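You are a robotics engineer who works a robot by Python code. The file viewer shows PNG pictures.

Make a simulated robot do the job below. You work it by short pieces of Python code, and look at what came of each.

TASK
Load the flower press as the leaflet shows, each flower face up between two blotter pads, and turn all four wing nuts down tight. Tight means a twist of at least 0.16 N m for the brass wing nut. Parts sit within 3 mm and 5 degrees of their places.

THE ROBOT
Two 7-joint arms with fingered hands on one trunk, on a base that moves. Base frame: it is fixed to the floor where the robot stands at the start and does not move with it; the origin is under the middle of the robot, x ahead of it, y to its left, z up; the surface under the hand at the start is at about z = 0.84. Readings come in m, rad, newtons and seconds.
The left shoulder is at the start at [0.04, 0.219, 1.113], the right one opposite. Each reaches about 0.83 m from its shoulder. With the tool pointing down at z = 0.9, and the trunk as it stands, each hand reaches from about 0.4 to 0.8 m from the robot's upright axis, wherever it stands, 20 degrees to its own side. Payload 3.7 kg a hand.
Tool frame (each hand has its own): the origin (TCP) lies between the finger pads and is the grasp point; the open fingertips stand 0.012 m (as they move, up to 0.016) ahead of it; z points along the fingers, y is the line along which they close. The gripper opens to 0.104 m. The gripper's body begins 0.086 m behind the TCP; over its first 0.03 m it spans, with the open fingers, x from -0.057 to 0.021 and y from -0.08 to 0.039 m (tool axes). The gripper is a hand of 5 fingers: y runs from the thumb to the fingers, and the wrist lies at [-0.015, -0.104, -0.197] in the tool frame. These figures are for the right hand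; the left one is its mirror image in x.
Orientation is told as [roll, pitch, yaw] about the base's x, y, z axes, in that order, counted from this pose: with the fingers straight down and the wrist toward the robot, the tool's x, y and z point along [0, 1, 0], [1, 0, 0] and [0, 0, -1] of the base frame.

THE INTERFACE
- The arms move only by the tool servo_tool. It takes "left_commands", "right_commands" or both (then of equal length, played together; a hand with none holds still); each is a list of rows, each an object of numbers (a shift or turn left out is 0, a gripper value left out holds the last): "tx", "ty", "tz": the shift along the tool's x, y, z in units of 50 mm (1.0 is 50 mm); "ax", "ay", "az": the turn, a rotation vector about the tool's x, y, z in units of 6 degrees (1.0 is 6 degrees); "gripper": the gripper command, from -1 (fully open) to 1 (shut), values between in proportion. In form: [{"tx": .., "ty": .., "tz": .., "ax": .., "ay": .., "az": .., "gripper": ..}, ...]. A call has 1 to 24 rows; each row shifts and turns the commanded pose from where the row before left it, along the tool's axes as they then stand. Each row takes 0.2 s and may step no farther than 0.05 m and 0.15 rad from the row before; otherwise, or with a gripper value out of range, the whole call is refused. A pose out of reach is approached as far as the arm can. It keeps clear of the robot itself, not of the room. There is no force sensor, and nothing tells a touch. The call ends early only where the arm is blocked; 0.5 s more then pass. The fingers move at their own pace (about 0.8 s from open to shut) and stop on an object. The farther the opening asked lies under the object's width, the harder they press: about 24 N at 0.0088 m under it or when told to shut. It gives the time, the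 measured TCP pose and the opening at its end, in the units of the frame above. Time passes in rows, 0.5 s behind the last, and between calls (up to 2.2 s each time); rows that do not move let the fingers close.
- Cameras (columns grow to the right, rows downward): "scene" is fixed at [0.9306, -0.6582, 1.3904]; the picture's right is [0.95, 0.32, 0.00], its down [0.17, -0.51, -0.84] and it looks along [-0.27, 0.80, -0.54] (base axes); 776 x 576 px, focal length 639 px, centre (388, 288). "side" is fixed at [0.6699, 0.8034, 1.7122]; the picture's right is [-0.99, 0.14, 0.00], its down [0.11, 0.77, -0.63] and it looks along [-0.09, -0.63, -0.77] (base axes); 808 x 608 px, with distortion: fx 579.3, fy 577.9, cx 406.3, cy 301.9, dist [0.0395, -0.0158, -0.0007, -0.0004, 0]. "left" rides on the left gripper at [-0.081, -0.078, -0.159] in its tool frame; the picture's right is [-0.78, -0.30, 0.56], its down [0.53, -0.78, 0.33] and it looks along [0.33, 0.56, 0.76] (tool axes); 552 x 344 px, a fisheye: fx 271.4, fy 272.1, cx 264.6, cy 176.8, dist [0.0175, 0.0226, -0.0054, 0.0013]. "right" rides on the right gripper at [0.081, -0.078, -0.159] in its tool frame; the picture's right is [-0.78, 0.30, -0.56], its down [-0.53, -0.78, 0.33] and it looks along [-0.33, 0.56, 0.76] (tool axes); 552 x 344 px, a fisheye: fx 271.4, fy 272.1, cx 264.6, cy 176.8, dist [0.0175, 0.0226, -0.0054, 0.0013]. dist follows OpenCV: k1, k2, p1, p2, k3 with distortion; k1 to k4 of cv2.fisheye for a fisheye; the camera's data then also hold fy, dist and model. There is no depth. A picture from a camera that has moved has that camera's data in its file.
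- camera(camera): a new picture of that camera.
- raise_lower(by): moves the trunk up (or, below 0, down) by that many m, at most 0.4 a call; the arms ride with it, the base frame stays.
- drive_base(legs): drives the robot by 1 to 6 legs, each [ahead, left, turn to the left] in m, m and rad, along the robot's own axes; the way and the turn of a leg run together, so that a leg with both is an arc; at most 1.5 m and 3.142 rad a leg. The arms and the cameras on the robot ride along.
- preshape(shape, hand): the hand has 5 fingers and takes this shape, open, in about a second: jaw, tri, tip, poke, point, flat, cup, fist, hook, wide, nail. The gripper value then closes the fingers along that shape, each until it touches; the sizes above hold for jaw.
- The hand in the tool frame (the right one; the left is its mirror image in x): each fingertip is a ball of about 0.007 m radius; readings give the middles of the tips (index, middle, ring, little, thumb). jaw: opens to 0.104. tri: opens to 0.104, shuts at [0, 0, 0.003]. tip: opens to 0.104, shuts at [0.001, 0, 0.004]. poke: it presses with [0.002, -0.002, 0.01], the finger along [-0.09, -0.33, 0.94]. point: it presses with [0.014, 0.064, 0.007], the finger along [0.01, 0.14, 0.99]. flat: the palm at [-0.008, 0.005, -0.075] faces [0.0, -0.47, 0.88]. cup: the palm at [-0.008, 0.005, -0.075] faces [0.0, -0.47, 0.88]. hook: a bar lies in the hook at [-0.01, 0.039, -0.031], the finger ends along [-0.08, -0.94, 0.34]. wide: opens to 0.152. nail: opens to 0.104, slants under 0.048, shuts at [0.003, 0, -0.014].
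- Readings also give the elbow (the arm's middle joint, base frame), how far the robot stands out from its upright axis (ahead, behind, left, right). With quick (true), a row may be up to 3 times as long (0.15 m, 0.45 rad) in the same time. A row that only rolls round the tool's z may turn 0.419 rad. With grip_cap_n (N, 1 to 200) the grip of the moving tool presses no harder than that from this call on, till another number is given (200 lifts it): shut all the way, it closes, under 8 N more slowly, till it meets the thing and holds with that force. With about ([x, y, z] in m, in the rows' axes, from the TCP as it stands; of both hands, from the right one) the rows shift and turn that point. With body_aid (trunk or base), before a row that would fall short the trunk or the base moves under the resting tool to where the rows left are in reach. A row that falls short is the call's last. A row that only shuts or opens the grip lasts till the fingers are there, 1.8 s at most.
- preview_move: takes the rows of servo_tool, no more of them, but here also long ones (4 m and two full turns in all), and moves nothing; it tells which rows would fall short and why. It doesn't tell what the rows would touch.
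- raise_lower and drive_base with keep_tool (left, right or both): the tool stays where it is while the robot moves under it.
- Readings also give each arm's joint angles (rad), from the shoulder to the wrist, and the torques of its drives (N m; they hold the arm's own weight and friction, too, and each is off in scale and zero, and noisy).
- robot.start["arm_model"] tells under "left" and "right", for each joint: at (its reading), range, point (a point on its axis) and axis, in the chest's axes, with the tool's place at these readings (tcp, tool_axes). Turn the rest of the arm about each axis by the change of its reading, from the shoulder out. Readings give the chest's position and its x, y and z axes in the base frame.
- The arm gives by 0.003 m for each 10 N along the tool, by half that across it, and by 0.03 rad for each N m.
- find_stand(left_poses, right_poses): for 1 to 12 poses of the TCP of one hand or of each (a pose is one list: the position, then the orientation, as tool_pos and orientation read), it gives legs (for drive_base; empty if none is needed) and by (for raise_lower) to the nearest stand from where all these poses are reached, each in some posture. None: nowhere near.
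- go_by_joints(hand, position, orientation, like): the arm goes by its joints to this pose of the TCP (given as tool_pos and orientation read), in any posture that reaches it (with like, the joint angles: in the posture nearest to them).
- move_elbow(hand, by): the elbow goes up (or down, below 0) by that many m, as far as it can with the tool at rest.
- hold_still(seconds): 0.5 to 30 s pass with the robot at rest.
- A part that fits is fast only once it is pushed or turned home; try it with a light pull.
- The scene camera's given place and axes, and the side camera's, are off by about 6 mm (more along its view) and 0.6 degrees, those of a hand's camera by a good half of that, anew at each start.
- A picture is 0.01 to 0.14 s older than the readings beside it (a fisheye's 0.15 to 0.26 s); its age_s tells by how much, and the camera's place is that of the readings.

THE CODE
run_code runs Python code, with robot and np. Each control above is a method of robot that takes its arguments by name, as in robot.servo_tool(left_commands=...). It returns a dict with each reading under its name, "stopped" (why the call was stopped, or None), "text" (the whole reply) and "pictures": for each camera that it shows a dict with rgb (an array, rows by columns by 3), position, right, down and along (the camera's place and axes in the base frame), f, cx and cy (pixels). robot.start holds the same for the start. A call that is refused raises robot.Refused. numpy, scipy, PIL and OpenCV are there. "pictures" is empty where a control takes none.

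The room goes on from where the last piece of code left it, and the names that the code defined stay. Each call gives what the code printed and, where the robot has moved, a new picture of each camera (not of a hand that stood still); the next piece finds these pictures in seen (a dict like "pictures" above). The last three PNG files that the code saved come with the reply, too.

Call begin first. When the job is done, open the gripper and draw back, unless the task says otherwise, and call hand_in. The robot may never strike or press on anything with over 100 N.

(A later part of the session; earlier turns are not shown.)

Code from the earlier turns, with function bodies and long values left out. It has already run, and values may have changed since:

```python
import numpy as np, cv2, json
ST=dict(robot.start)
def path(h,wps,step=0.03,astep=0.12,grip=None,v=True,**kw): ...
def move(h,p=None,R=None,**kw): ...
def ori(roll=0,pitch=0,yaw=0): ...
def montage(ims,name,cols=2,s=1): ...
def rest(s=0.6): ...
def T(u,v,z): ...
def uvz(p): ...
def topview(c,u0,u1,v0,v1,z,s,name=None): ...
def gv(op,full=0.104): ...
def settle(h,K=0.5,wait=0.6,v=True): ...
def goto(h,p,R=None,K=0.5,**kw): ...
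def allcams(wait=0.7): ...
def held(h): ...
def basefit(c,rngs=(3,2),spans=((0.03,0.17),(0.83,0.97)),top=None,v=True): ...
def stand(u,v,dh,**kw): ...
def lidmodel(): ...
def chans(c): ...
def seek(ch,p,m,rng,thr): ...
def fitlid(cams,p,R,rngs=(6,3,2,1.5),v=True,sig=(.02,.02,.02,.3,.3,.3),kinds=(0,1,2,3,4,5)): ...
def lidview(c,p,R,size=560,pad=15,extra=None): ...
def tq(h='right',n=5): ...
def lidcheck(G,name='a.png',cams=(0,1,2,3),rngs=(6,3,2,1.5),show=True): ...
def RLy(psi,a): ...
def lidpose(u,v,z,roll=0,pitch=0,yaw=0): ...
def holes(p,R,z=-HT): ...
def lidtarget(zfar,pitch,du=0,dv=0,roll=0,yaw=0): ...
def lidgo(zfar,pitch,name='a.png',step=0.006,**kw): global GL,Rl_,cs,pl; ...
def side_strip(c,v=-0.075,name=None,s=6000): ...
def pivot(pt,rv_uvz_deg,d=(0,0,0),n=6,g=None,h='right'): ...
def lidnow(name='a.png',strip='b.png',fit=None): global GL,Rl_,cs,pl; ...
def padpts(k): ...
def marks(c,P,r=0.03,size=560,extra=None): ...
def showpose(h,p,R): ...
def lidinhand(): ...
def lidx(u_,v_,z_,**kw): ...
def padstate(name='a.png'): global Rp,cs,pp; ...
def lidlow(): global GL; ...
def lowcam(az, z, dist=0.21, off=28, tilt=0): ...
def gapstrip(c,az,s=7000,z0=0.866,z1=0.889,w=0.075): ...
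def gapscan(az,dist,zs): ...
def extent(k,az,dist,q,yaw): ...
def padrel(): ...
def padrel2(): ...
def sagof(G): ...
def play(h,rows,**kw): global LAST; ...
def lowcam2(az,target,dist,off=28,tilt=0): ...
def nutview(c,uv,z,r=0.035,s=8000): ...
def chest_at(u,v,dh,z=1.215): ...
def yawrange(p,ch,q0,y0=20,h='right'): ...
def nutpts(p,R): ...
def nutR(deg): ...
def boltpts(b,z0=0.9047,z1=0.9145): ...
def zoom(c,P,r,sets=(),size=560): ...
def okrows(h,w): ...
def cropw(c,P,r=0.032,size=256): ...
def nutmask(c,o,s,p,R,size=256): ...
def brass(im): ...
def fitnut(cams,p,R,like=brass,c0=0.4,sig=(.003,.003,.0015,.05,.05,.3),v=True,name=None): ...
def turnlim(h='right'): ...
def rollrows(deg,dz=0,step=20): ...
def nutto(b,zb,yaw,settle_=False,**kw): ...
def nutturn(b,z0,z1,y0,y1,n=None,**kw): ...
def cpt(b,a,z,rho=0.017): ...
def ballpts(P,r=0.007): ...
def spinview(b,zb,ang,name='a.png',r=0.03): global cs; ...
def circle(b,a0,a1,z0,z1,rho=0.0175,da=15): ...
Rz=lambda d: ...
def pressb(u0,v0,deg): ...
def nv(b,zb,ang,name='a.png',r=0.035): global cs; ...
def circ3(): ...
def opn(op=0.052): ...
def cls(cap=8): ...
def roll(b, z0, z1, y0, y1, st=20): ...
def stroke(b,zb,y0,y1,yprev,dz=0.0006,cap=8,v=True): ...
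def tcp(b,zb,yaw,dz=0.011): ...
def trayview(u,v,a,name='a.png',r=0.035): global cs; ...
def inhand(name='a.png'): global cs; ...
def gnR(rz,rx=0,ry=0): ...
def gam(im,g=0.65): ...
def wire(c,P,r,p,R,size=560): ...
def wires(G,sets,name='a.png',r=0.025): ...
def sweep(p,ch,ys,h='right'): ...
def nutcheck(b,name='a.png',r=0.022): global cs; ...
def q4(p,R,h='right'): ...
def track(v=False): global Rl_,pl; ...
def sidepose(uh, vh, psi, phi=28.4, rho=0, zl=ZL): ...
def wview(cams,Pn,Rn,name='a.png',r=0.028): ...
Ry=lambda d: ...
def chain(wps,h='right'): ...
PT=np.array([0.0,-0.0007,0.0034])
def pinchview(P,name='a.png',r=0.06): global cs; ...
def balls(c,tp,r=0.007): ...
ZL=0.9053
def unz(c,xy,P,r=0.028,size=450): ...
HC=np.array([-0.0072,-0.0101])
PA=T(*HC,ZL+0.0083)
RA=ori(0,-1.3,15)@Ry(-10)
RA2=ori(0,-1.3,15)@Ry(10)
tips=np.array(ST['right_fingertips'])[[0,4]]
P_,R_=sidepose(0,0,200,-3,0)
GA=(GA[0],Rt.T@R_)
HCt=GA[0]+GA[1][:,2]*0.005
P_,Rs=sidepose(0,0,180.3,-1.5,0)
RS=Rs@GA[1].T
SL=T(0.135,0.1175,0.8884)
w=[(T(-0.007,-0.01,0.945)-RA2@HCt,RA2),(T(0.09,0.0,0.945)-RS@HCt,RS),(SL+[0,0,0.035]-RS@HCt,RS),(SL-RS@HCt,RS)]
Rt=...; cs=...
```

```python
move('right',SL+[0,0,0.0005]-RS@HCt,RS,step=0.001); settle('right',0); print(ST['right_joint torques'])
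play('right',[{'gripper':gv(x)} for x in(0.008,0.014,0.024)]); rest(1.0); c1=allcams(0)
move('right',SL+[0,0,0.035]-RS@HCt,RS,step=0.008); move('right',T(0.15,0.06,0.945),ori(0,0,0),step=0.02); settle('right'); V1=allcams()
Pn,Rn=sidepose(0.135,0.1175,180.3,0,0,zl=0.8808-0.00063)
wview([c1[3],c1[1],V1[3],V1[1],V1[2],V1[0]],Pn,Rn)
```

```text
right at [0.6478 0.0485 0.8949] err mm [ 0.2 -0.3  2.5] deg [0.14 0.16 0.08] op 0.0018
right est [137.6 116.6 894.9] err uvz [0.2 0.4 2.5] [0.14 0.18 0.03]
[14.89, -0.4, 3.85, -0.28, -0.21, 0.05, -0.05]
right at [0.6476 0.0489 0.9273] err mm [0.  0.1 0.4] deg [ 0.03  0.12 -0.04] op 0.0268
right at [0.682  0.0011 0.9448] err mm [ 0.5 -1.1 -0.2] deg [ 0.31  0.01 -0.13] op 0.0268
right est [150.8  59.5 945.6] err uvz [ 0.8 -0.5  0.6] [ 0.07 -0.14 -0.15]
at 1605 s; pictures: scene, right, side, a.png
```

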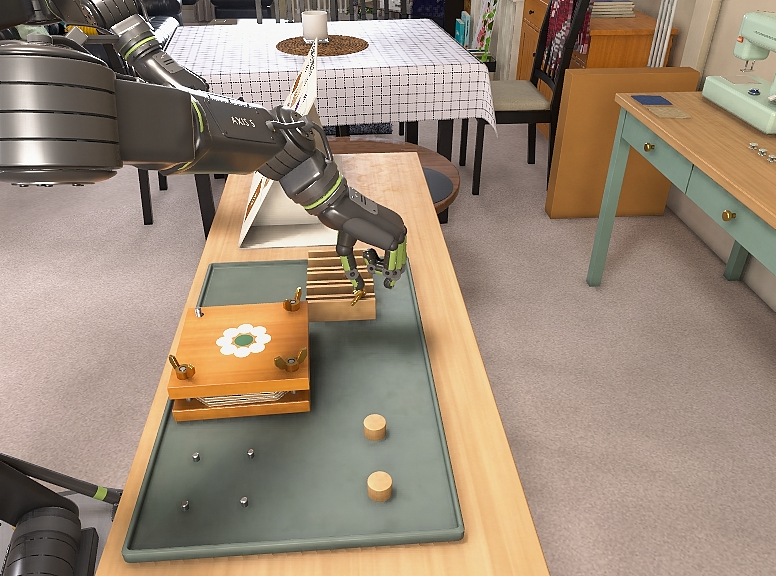

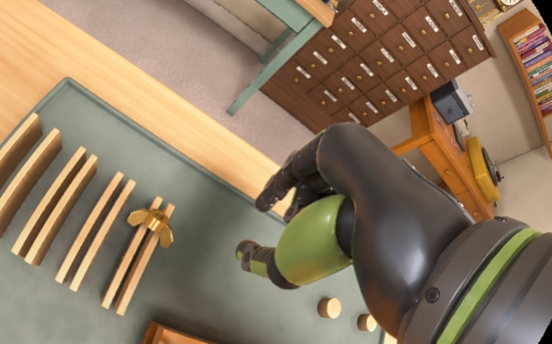

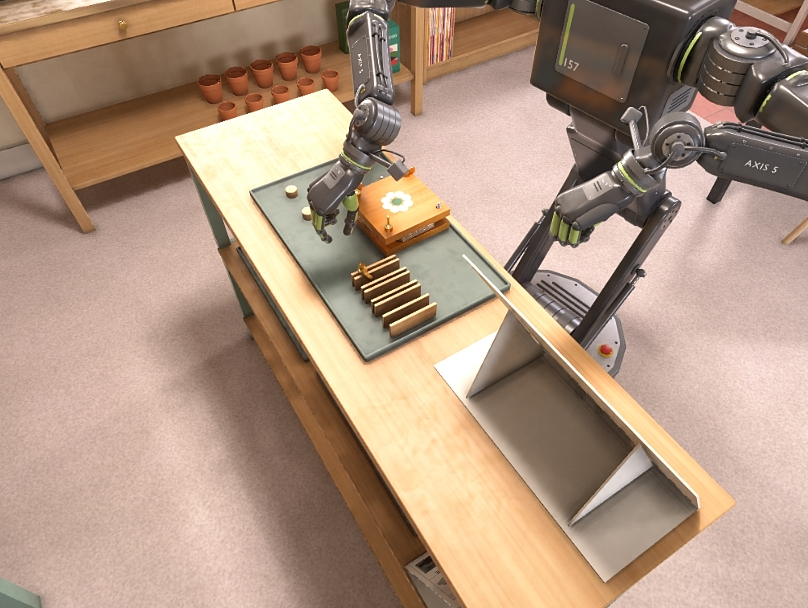

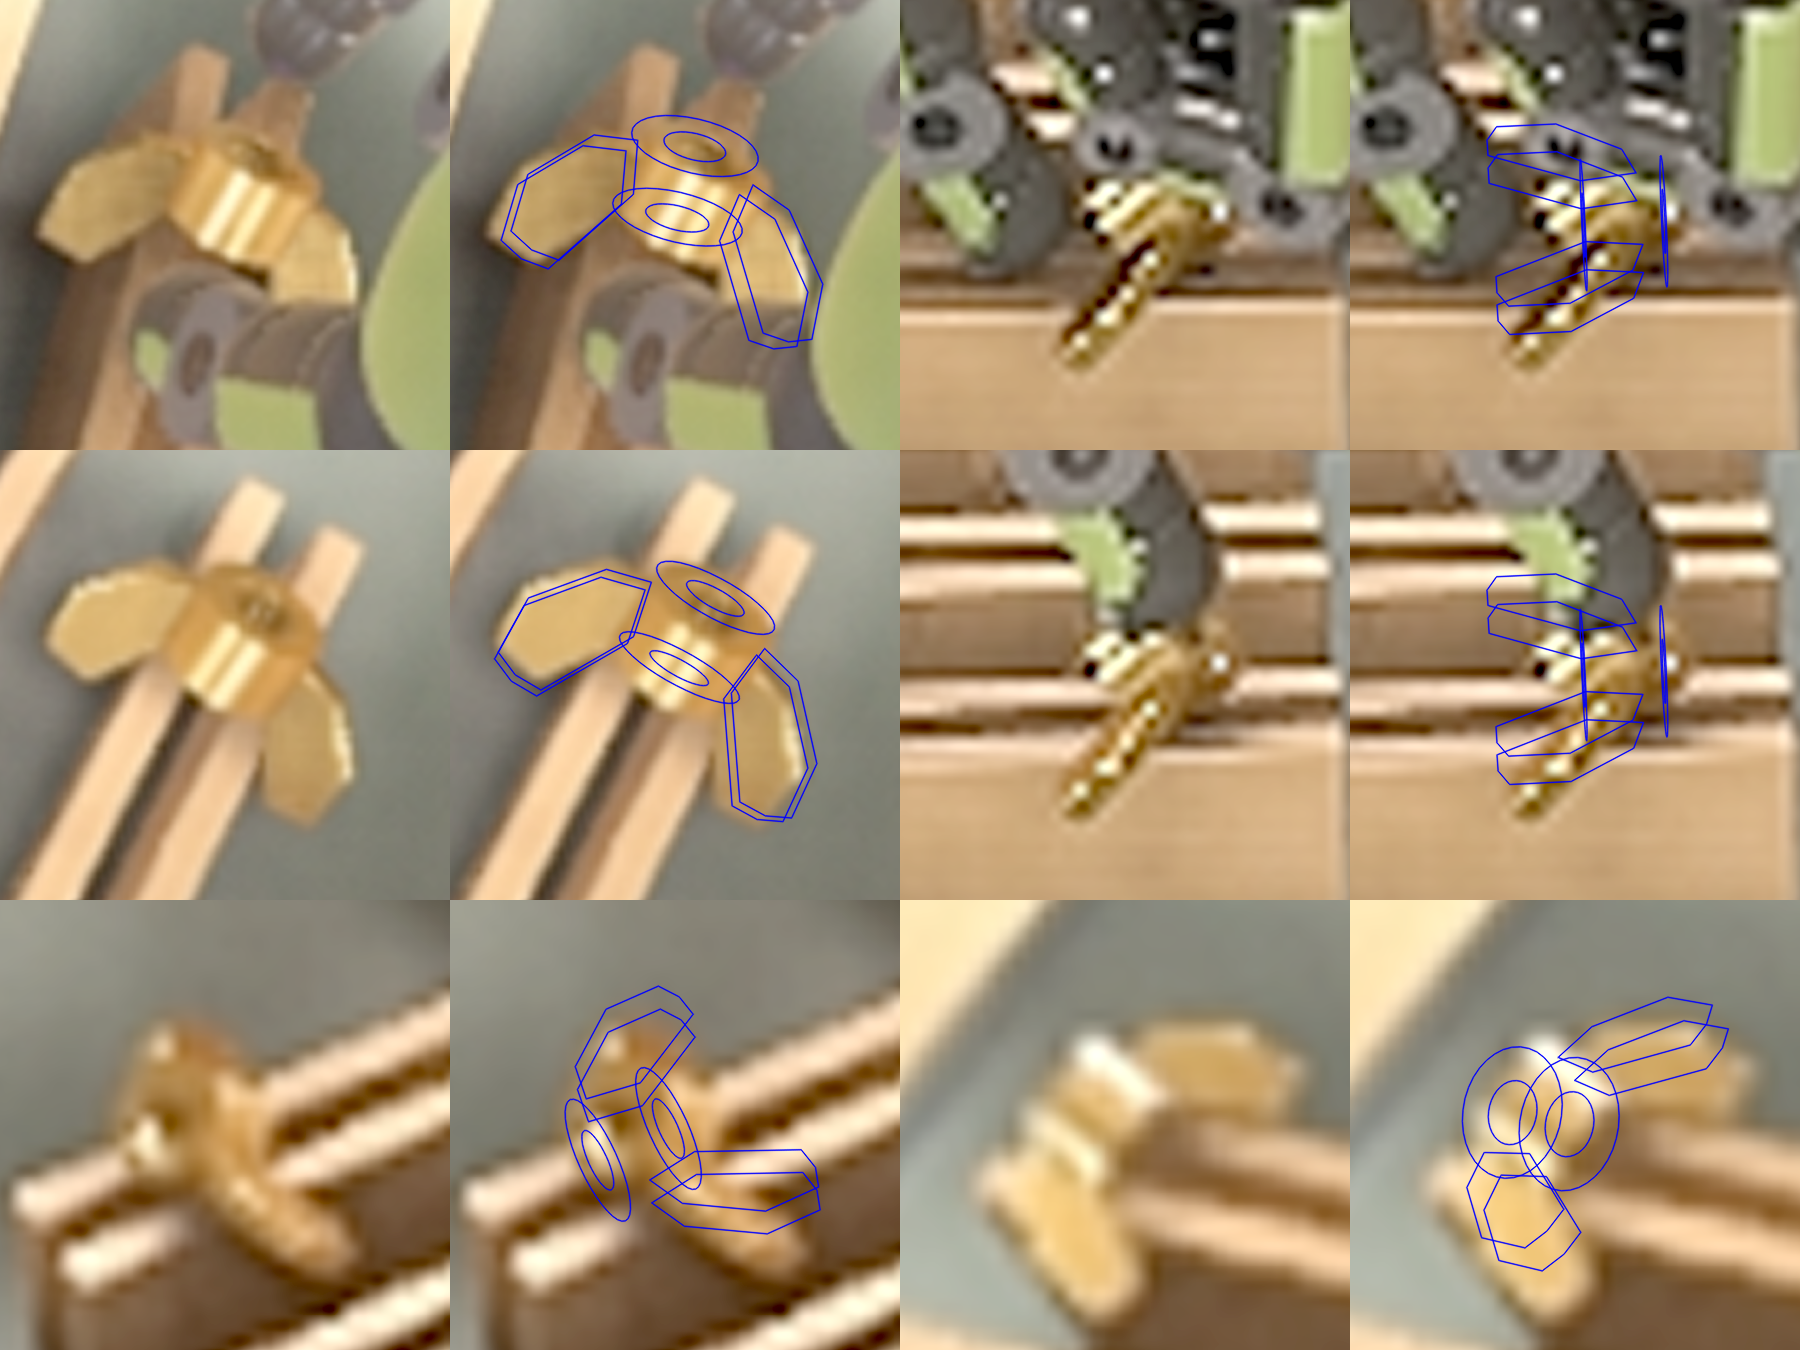

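```python
move('right',T(0.13,0.16,0.945),ori(0,0,0),step=0.02); settle('right'); V2=allcams()
move('right',T(0.10,0.22,0.945),ori(0,0,80),step=0.02); settle('right'); V3=allcams()
montage([topview(c,0.03,0.17,0.13,0.27,0.883,4000) for c in(V2[3],V3[3],V1[3],V1[2],V1[1],V1[0])],'b.png',cols=3)
ims=[]
for phi in(40,50):
    P_,R_=sidepose(0.133,0.1175,180.3,phi,0,zl=0.883-0.00063*np.cos(np.radians(phi)))
    ims+=[wire(c,SL,0.028,P_,R_,450) for c in(V1[3],V3[3],V1[1],V1[2])]
montage(ims,'a.png',cols=4)
```

```text
right at [0.6226 0.085  0.9442] err mm [-0.7 -0.9 -0.8] deg [ 0.02 -0.05 -0.18] op 0.0268
right est [129.6 159.8 944.4] err uvz [-0.4 -0.2 -0.6] [ 0.03 -0.05 -0.1 ]
right at [0.5721 0.1292 0.9441] err mm [ 0.2  0.2 -0.9] deg [-0.14  0.08  0.26] op 0.0268
right est [ 99.8 219.9 944.6] err uvz [-0.2 -0.1 -0.4] [-0.23  0.17 -0.02]
at 1612 s; pictures: scene, right, side, b.png, a.png
```

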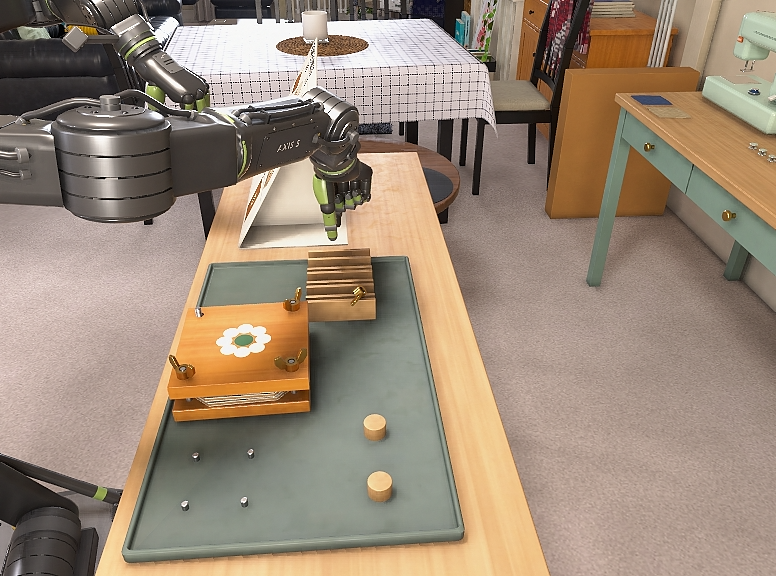

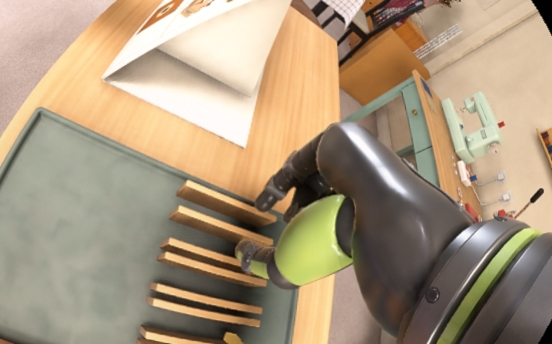

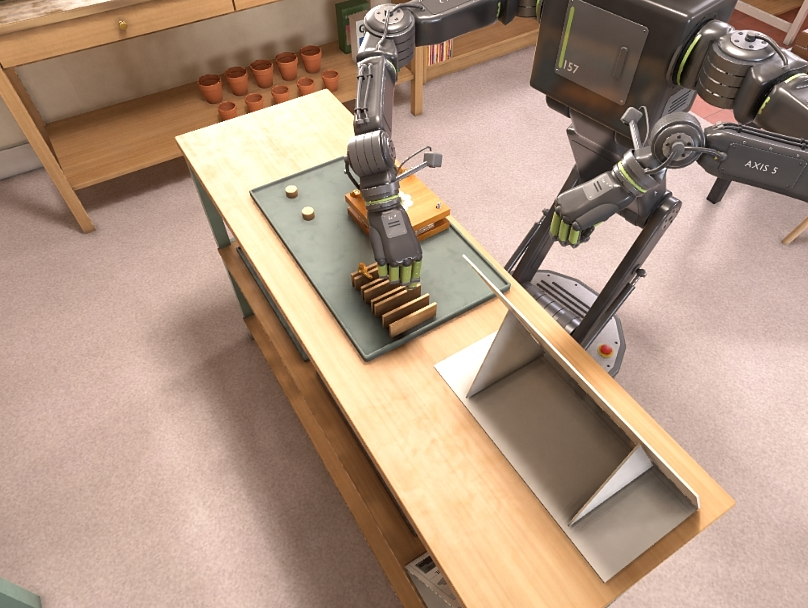

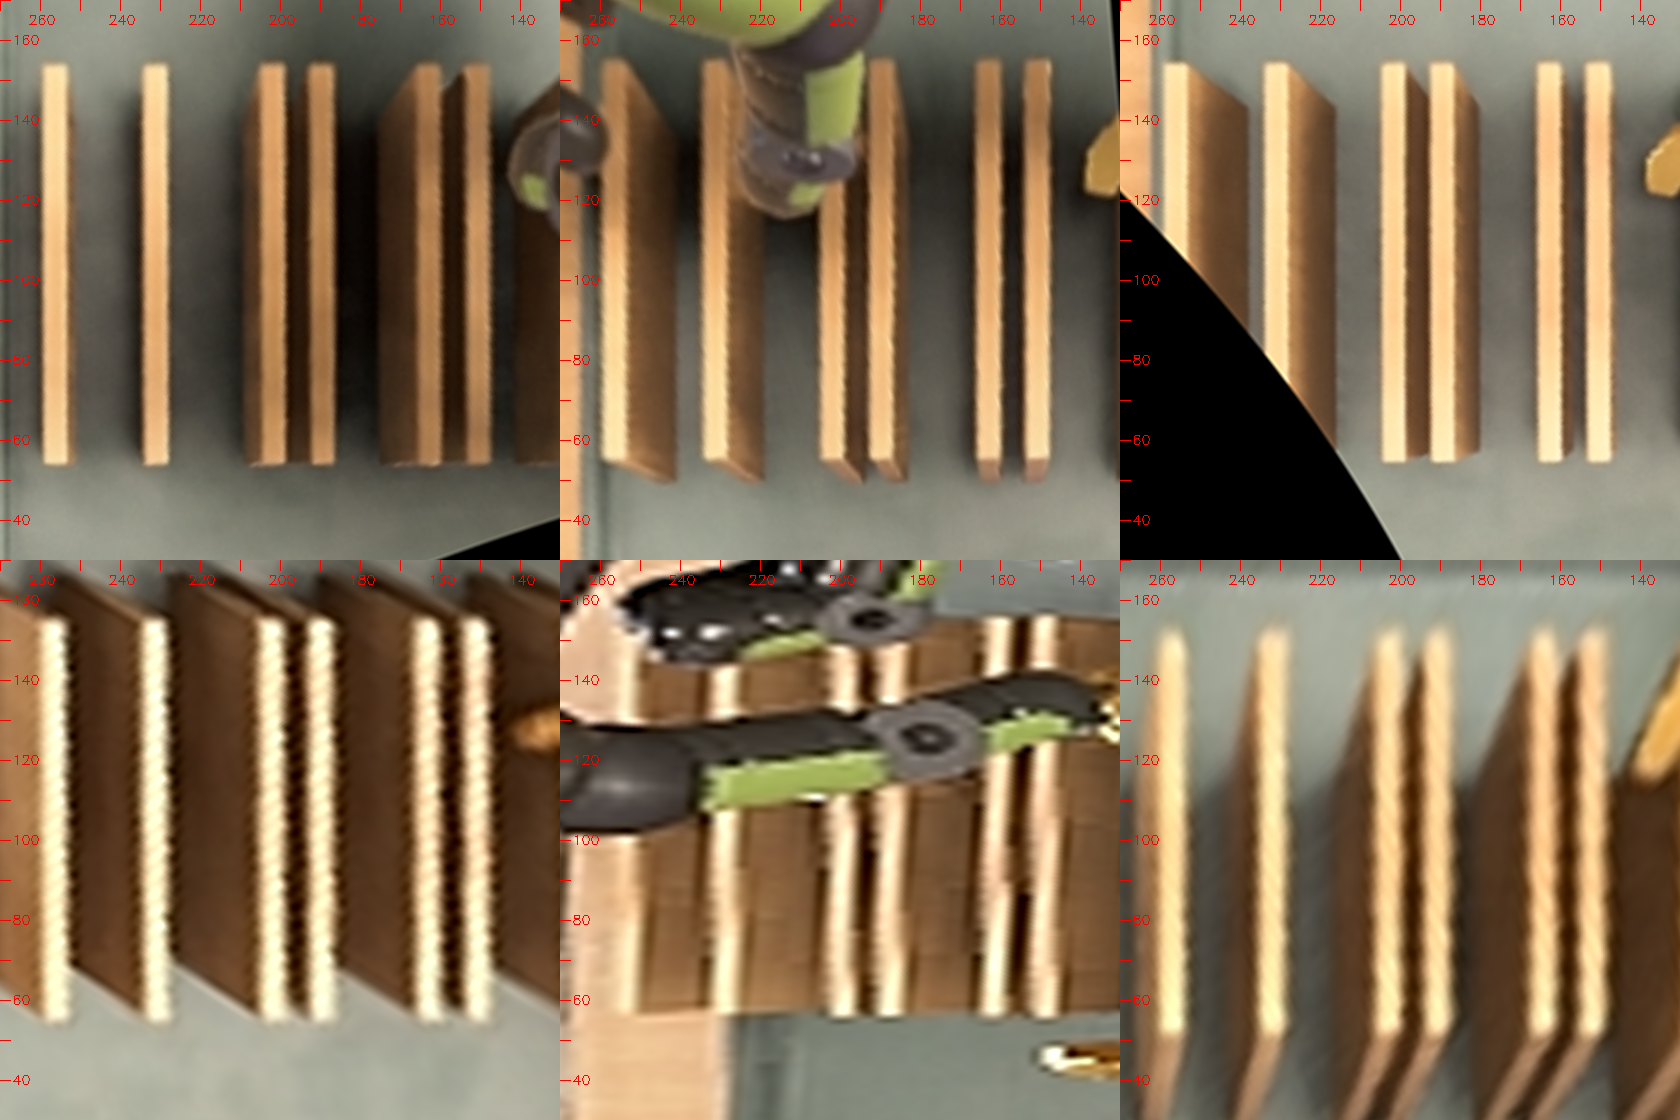

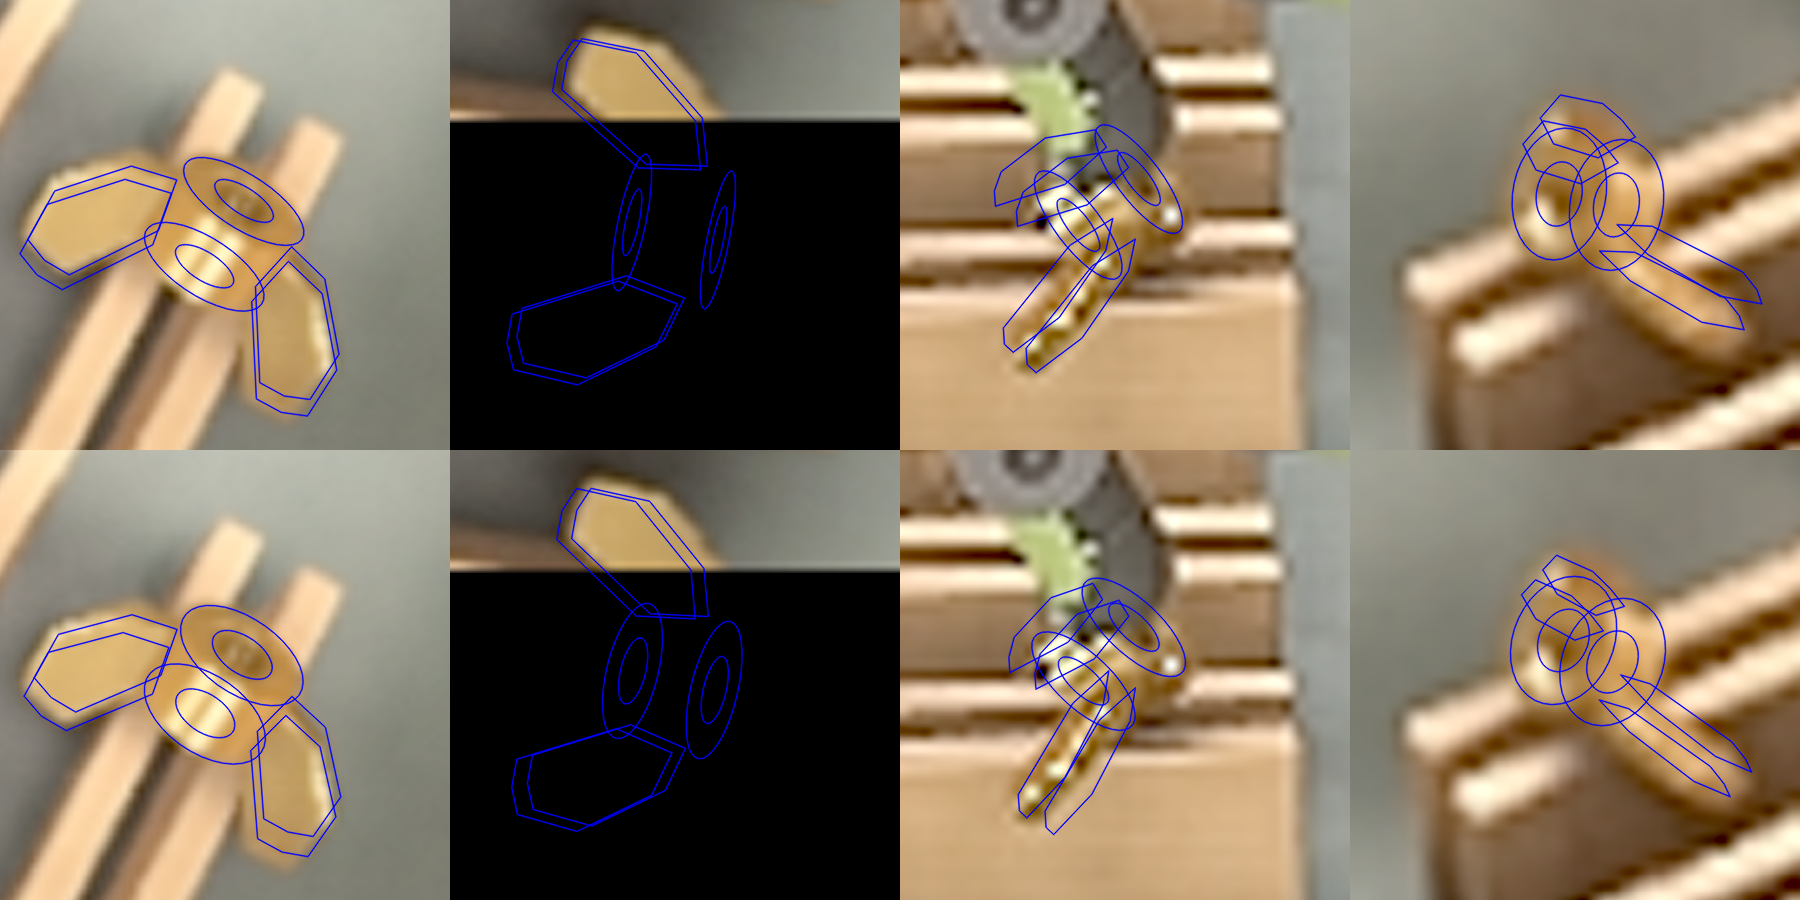

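```python
ZR=0.883
Pn,Rn=sidepose(0.133,0.1178,178,45,0,zl=ZR-0.00045)
PA=T(0.1325,0.1175,ZR+0.0103); RA=ori(0,-8,-1)
w=[(T(0.12,0.17,0.945),ori(0,0,10)),(PA+[0,0,0.04]-RA@PT,RA)]
path('right',w,step=0.02); settle('right',0.6); goto('right',PA+[0,0,0.015]-RA@PT,RA,step=0.01); goto('right',PA+[0,0,0.002]-RA@PT,RA,step=0.004)
move('right',PA+[0,0,0.0003]-RA@PT,RA,step=0.001); pinchview(PA,'a.png',r=0.04)
```

```text
right at [0.6426 0.0482 0.9371] err mm [-0.2  0.2  0.3] deg [ 0.02 -0.2   0.06] op 0.0268
right est [132.4 118.2 936.8] err uvz [-0.4  0.8  0.1] [-0.2  -0.08  0.1 ]
right est [133.6 117.2 912.1] err uvz [ 0.8 -0.3  0.4] [-0.12 -0.06  0.16]
right est [133.  117.  898.7] err uvz [ 0.3 -0.5 -0.1] [ 0.22 -0.04 -0.3 ]
right at [0.6431 0.0476 0.8976] err mm [ 0.3 -0.4  0.5] deg [ 0.22  0.07 -0.3 ] op 0.0265
tips [[152.3, 117.2, 897.0], [113.9, 117.9, 892.3]] mid err [0.6 0.1 1.3] op 0.0259
at 1623 s; pictures: scene, right, side, a.png
```

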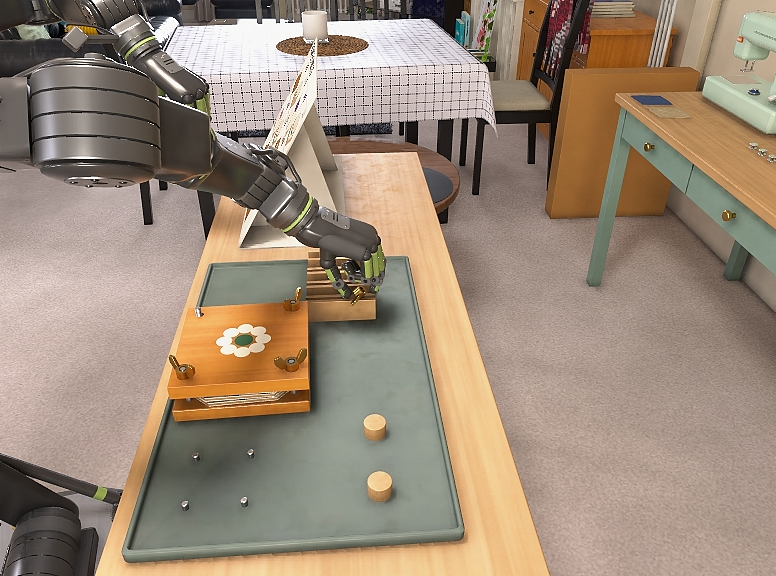

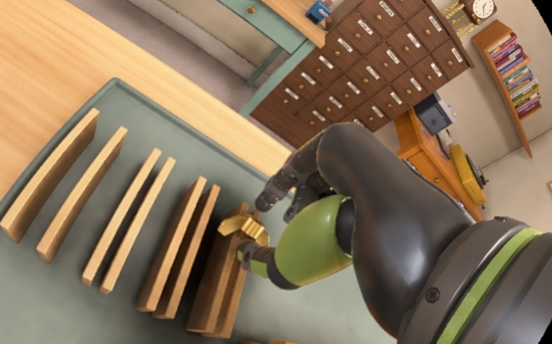

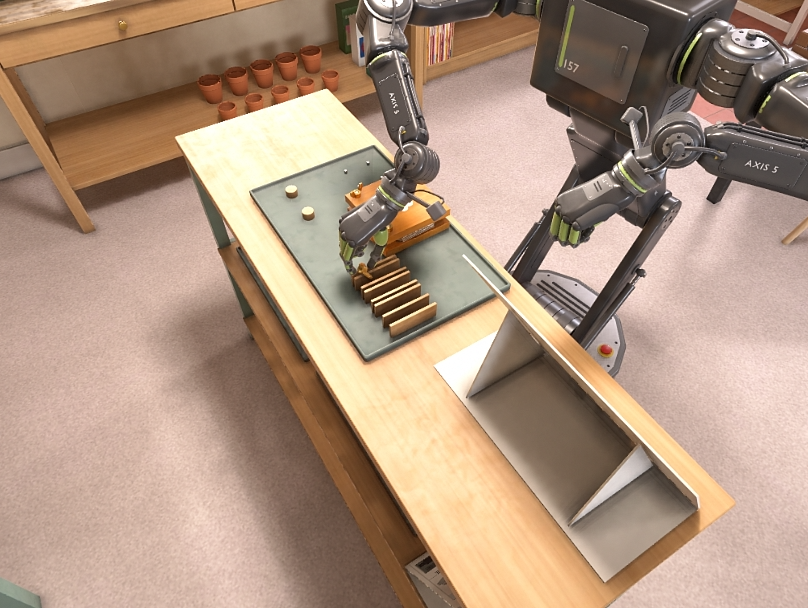

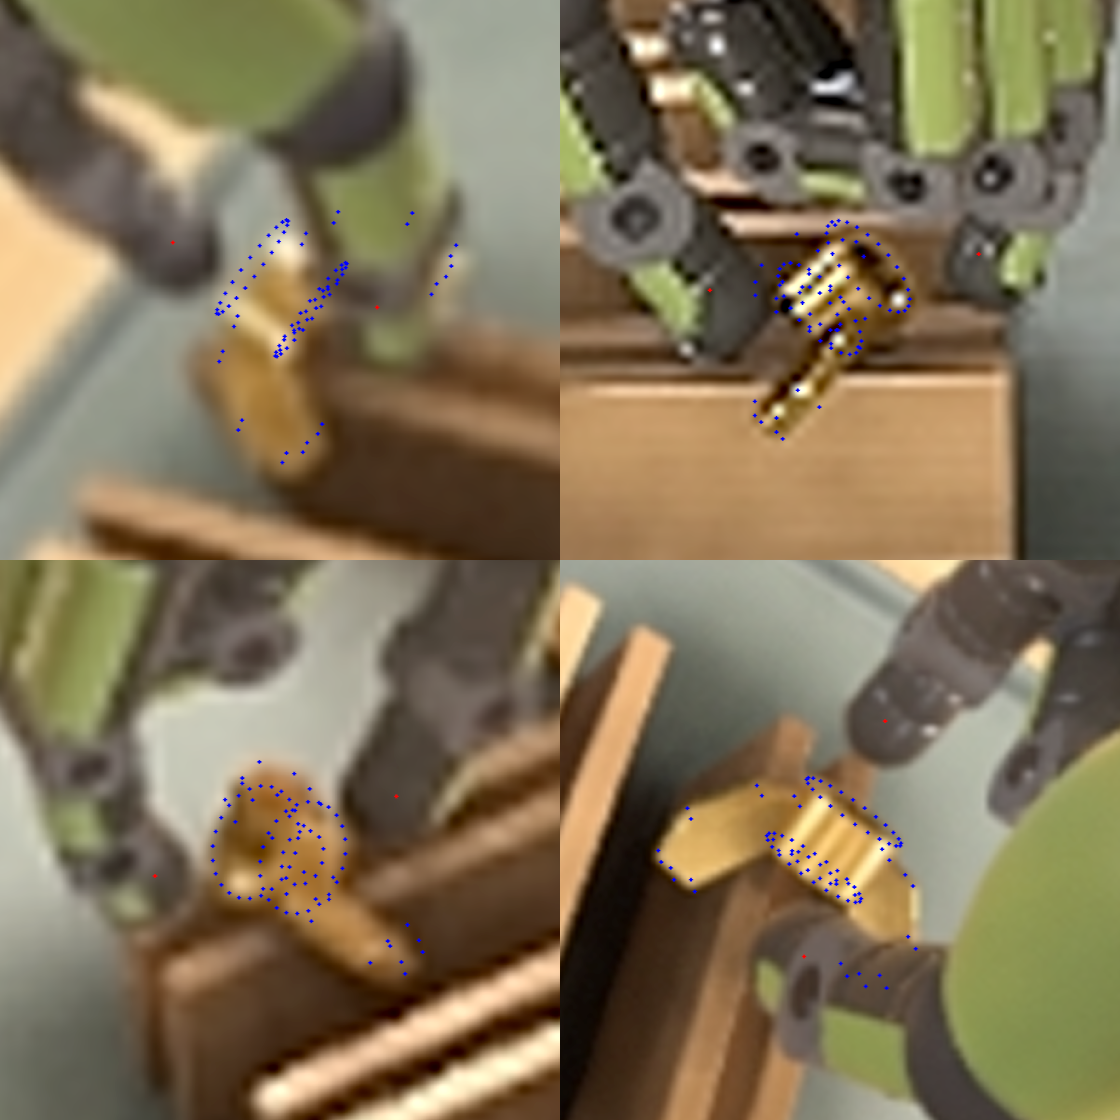

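```python
move('right',PA+[0,0,-0.0008]-RA@PT,RA,step=0.001); settle('right',0)
cls(5); rest(1.5); print(ST['right_opening'],np.array(ST['right_fingertips'])[[0,4]]); pinchview(PA,'a.png',r=0.04)
```

```text
right at [0.6421 0.0477 0.8969] err mm [-0.7 -0.3  0.9] deg [ 0.22  0.07 -0.3 ] op 0.024
right est [132.5 117.8 897.4] err uvz [-0.2  0.3  1.5] [ 0.18 -0.02 -0.33]
0.0066 [[ 0.0024  0.0086  0.0037]
 [ 0.0004 -0.0094  0.0026]]
tips [[141.7, 119.7, 893.1], [123.6, 118.1, 891.7]] mid err [ 0.2  1.4 -0.9] op 0.0066
at 1628 s; pictures: scene, right, side, a.png
```

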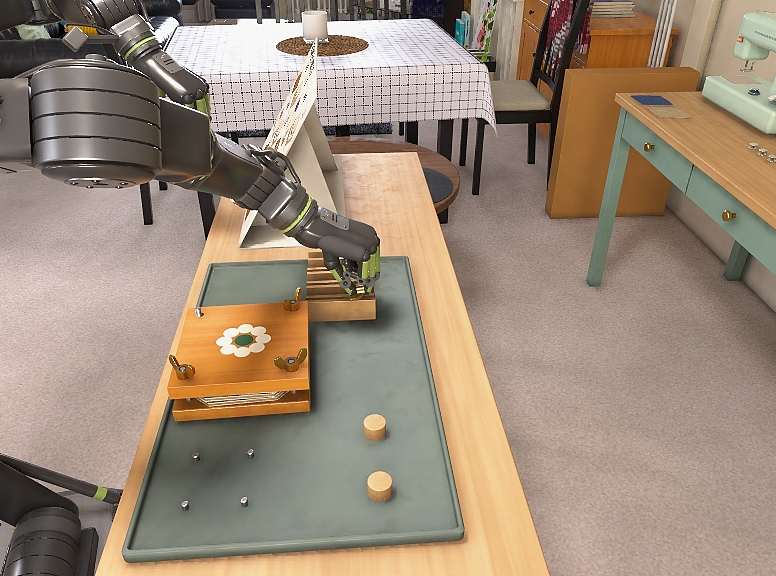

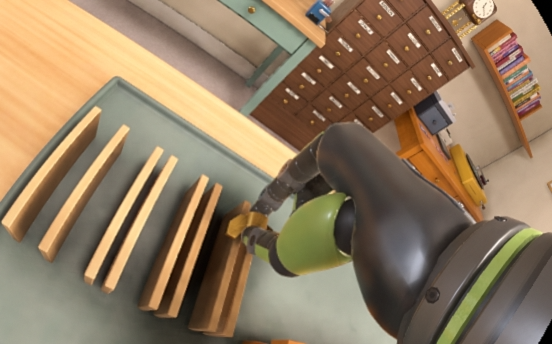

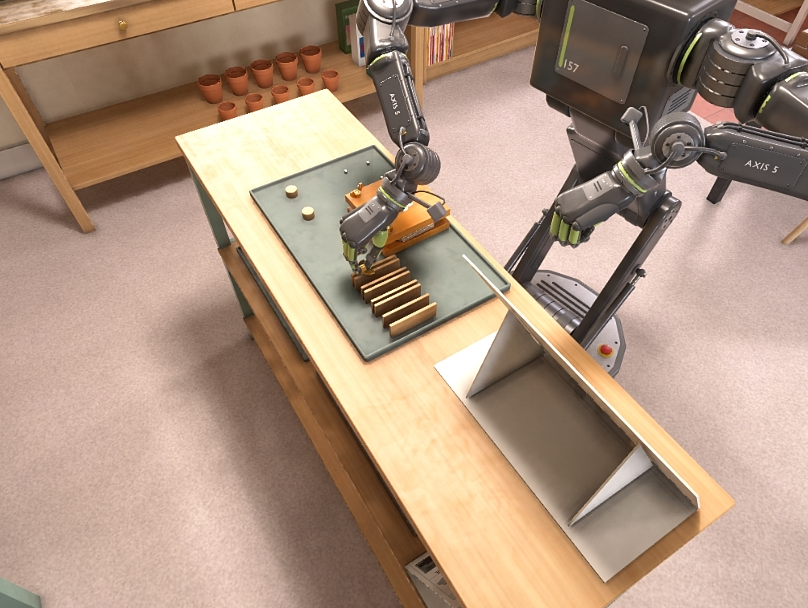

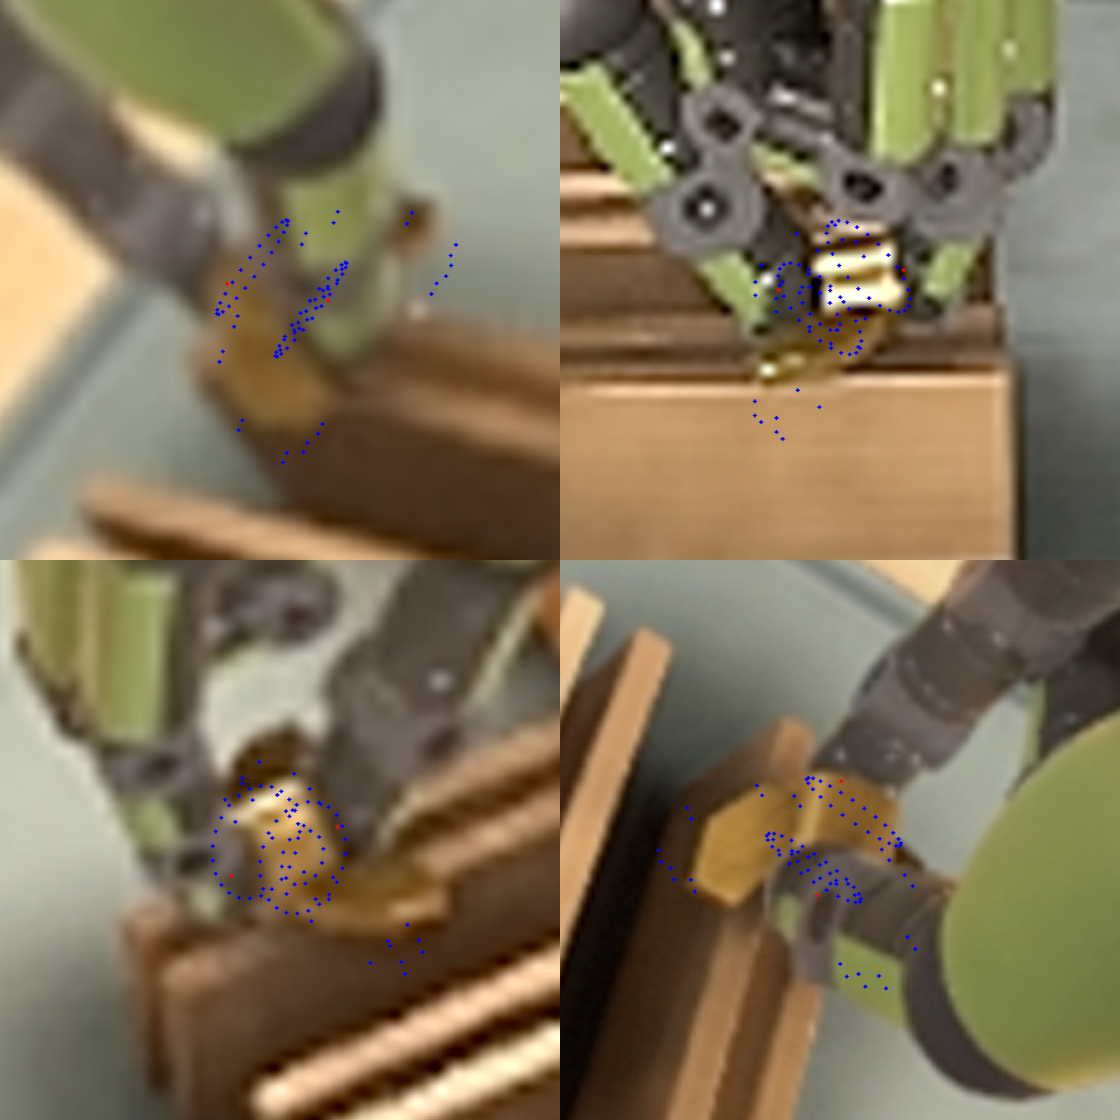

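```python
move('right',PA+[0,0,0.008]-RA@PT,RA,step=0.003); cls(5); rest(1.0); settle('right',0.4)
cs=allcams(); pt,Rt=cs[3]['te']; tips=np.array(ST['right_fingertips'])[[0,4]]; print(ST['right_opening'],tips,(uvz(pt+tips@Rt.T)*1e3).round(1))
def mkGA(psi,phi,rho,hc):
    P_,R_=sidepose(0,0,psi,phi,rho); Rr=Rt.T@R_; return (np.array(hc)-Rr[:,2]*0.005,Rr)
GA=mkGA(183,6,0,[0.001,-0.001,0.0036])
wires(GA,[(cs,3),(cs,1),(cs,2),(cs,0)],r=0.03)
```

```text
right at [0.6428 0.0489 0.9059] err mm [0.  0.9 1.1] deg [ 0.26 -0.04 -0.35] op 0.0066
right est [132.8 118.1 905.4] err uvz [0.1 0.6 0.6] [ 0.22 -0.05 -0.3 ]
0.0053 [[ 0.0011  0.0085  0.0033]
 [ 0.001  -0.0085  0.0024]] [[141.7 118.9 903.3]
 [124.8 119.2 901.8]]
at 1631 s; pictures: scene, right, side, a.png
```

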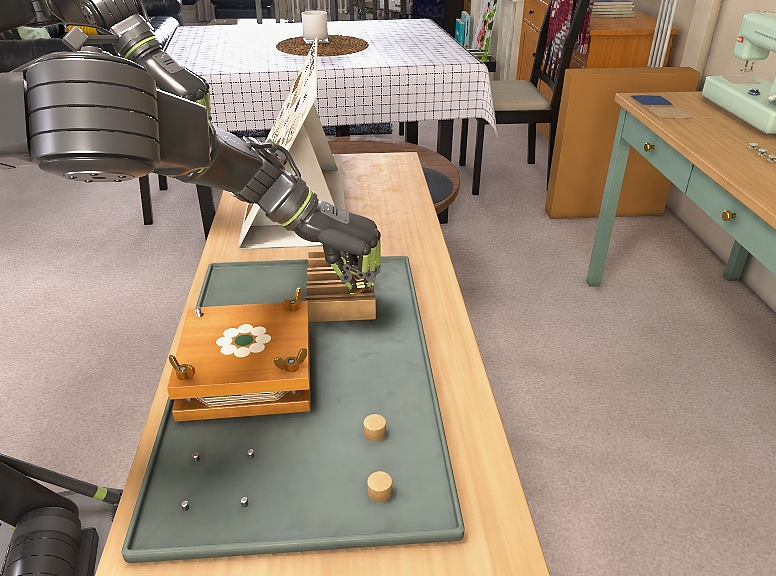

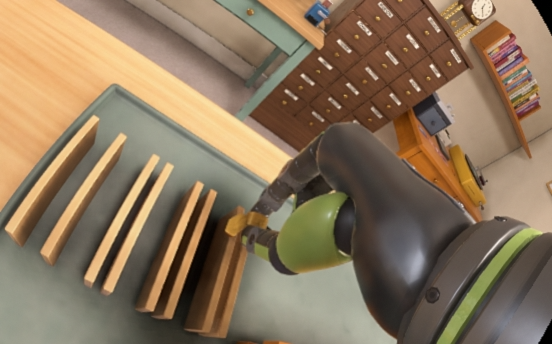

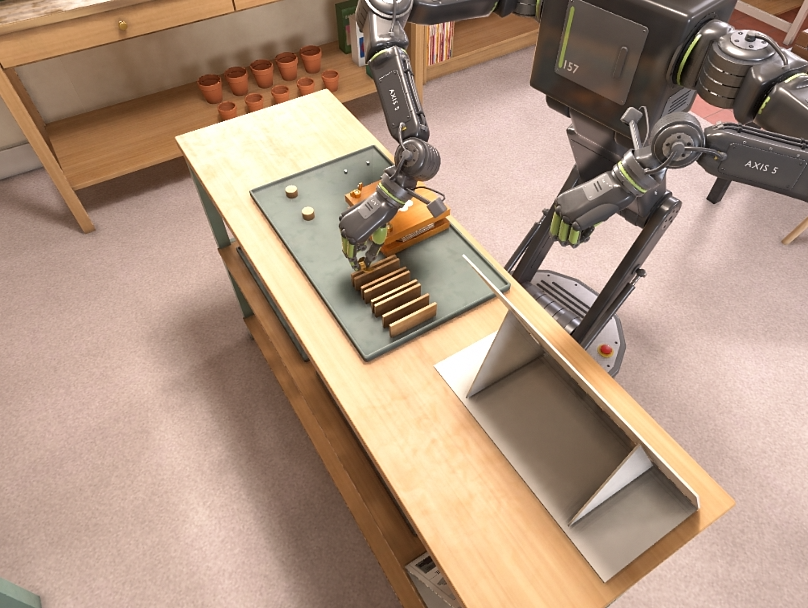

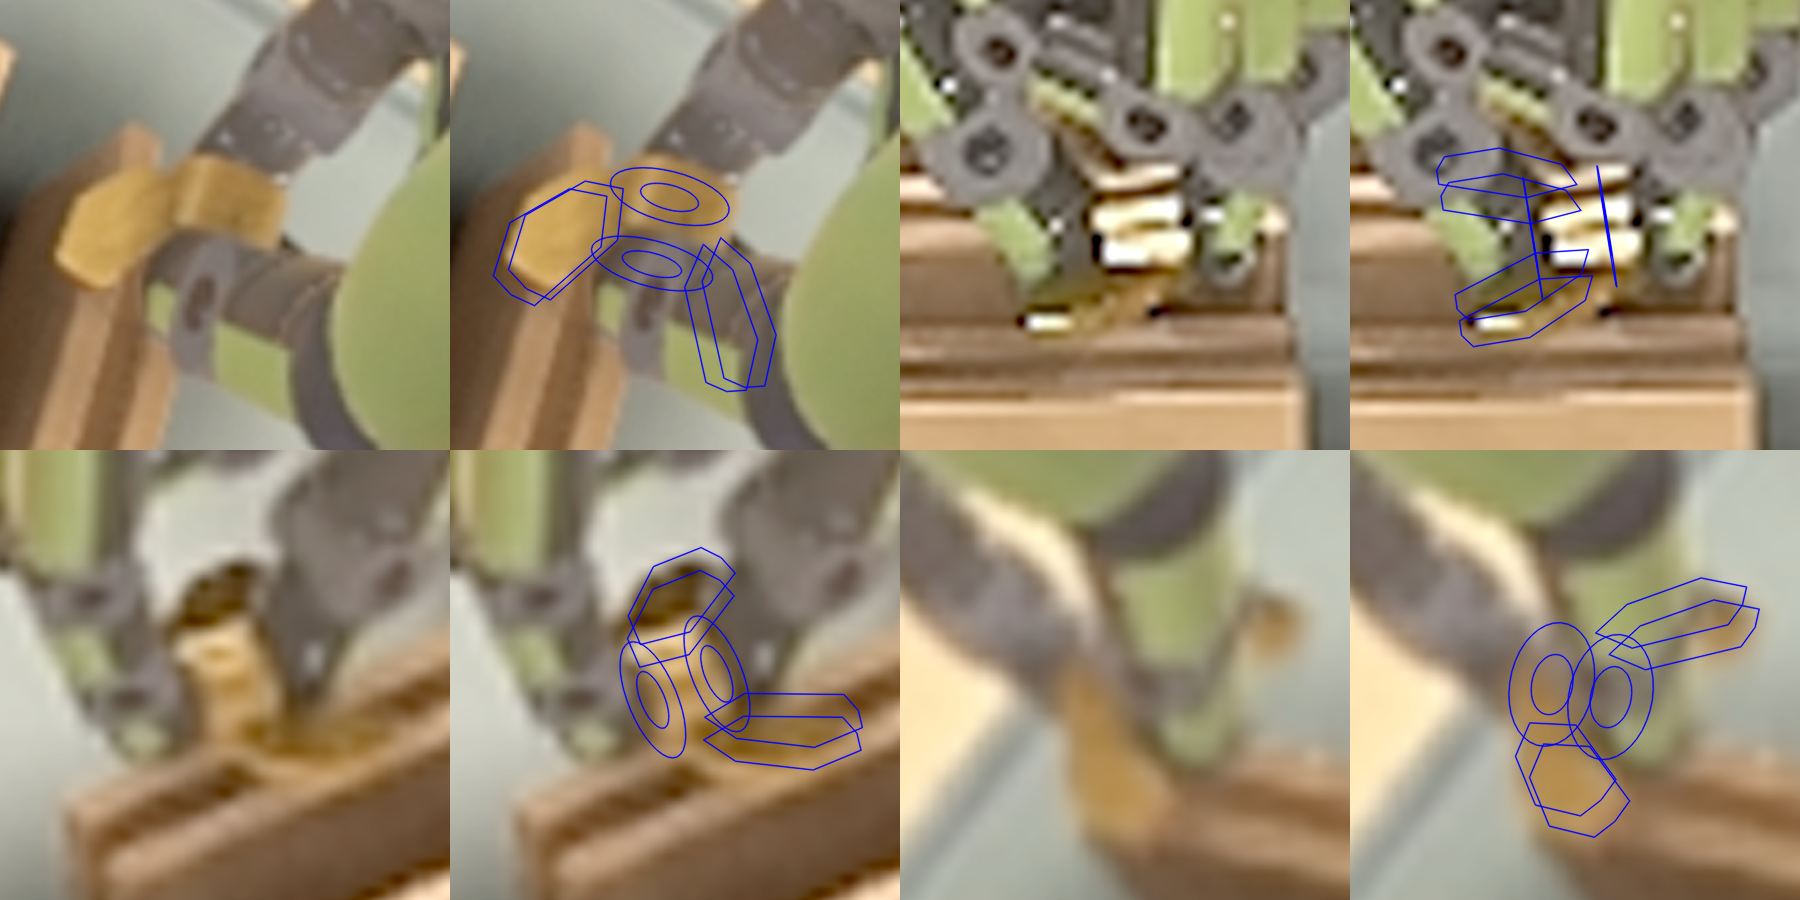

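```python
GA=mkGA(183,5,2,[0.001,0.0010,0.0032]); HCt=GA[0]+GA[1][:,2]*0.005
P_,Rs=sidepose(0,0,180.2,0,0); RS=Rs@GA[1].T
SL=T(0.0620,0.244,0.8849)
w=[(T(0.133,0.119,0.915)-RS@HCt,RS),(SL+[0,0,0.03]-RS@HCt,RS),(SL-RS@HCt,RS)]
def slotpts(v0=0.244,z=0.883): return np.array([T(u_,v0+dv,z) for u_ in np.arange(0.0545,0.1,0.004) for dv in(-0.0156,-0.0094,0.0094,0.0156)])
def slotview(name='a.png'):
    global cs
    cs=allcams(); pt,Rt=cs[3]['te']; print(ST['right_opening'],np.array(ST['right_fingertips'])[[0,4]],(uvz(pt+Rt@HCt)*1e3).round(1))
    montage([gam(zoom(c,SL,0.035,[nutpts(pt+Rt@GA[0],Rt@GA[1]),slotpts()]),0.8) for c in cs],name)
if okrows('right',w):
    path('right',w[:2],step=0.012); settle('right',0.6); goto('right',SL+[0,0,0.010]-RS@HCt,RS,step=0.008); slotview()
```

```text
right at [0.5261 0.1355 0.9175] err mm [-0.6  1.1 -0.5] deg [-0.02  0.03 -0.05] op 0.006
right est [ 60.2 244.2 916.9] err uvz [-0.6  1.2 -1.1] [ 0.12  0.08 -0.04]
right est [ 60.9 243.3 898.2] err uvz [0.1 0.4 0.2] [ 0.07  0.07 -0.03]
0.0059 [[ 0.0011  0.0085  0.0033]
 [ 0.     -0.009   0.0031]] [ 62.  244.4 895.1]
at 1639 s; pictures: scene, right, side, a.png
```

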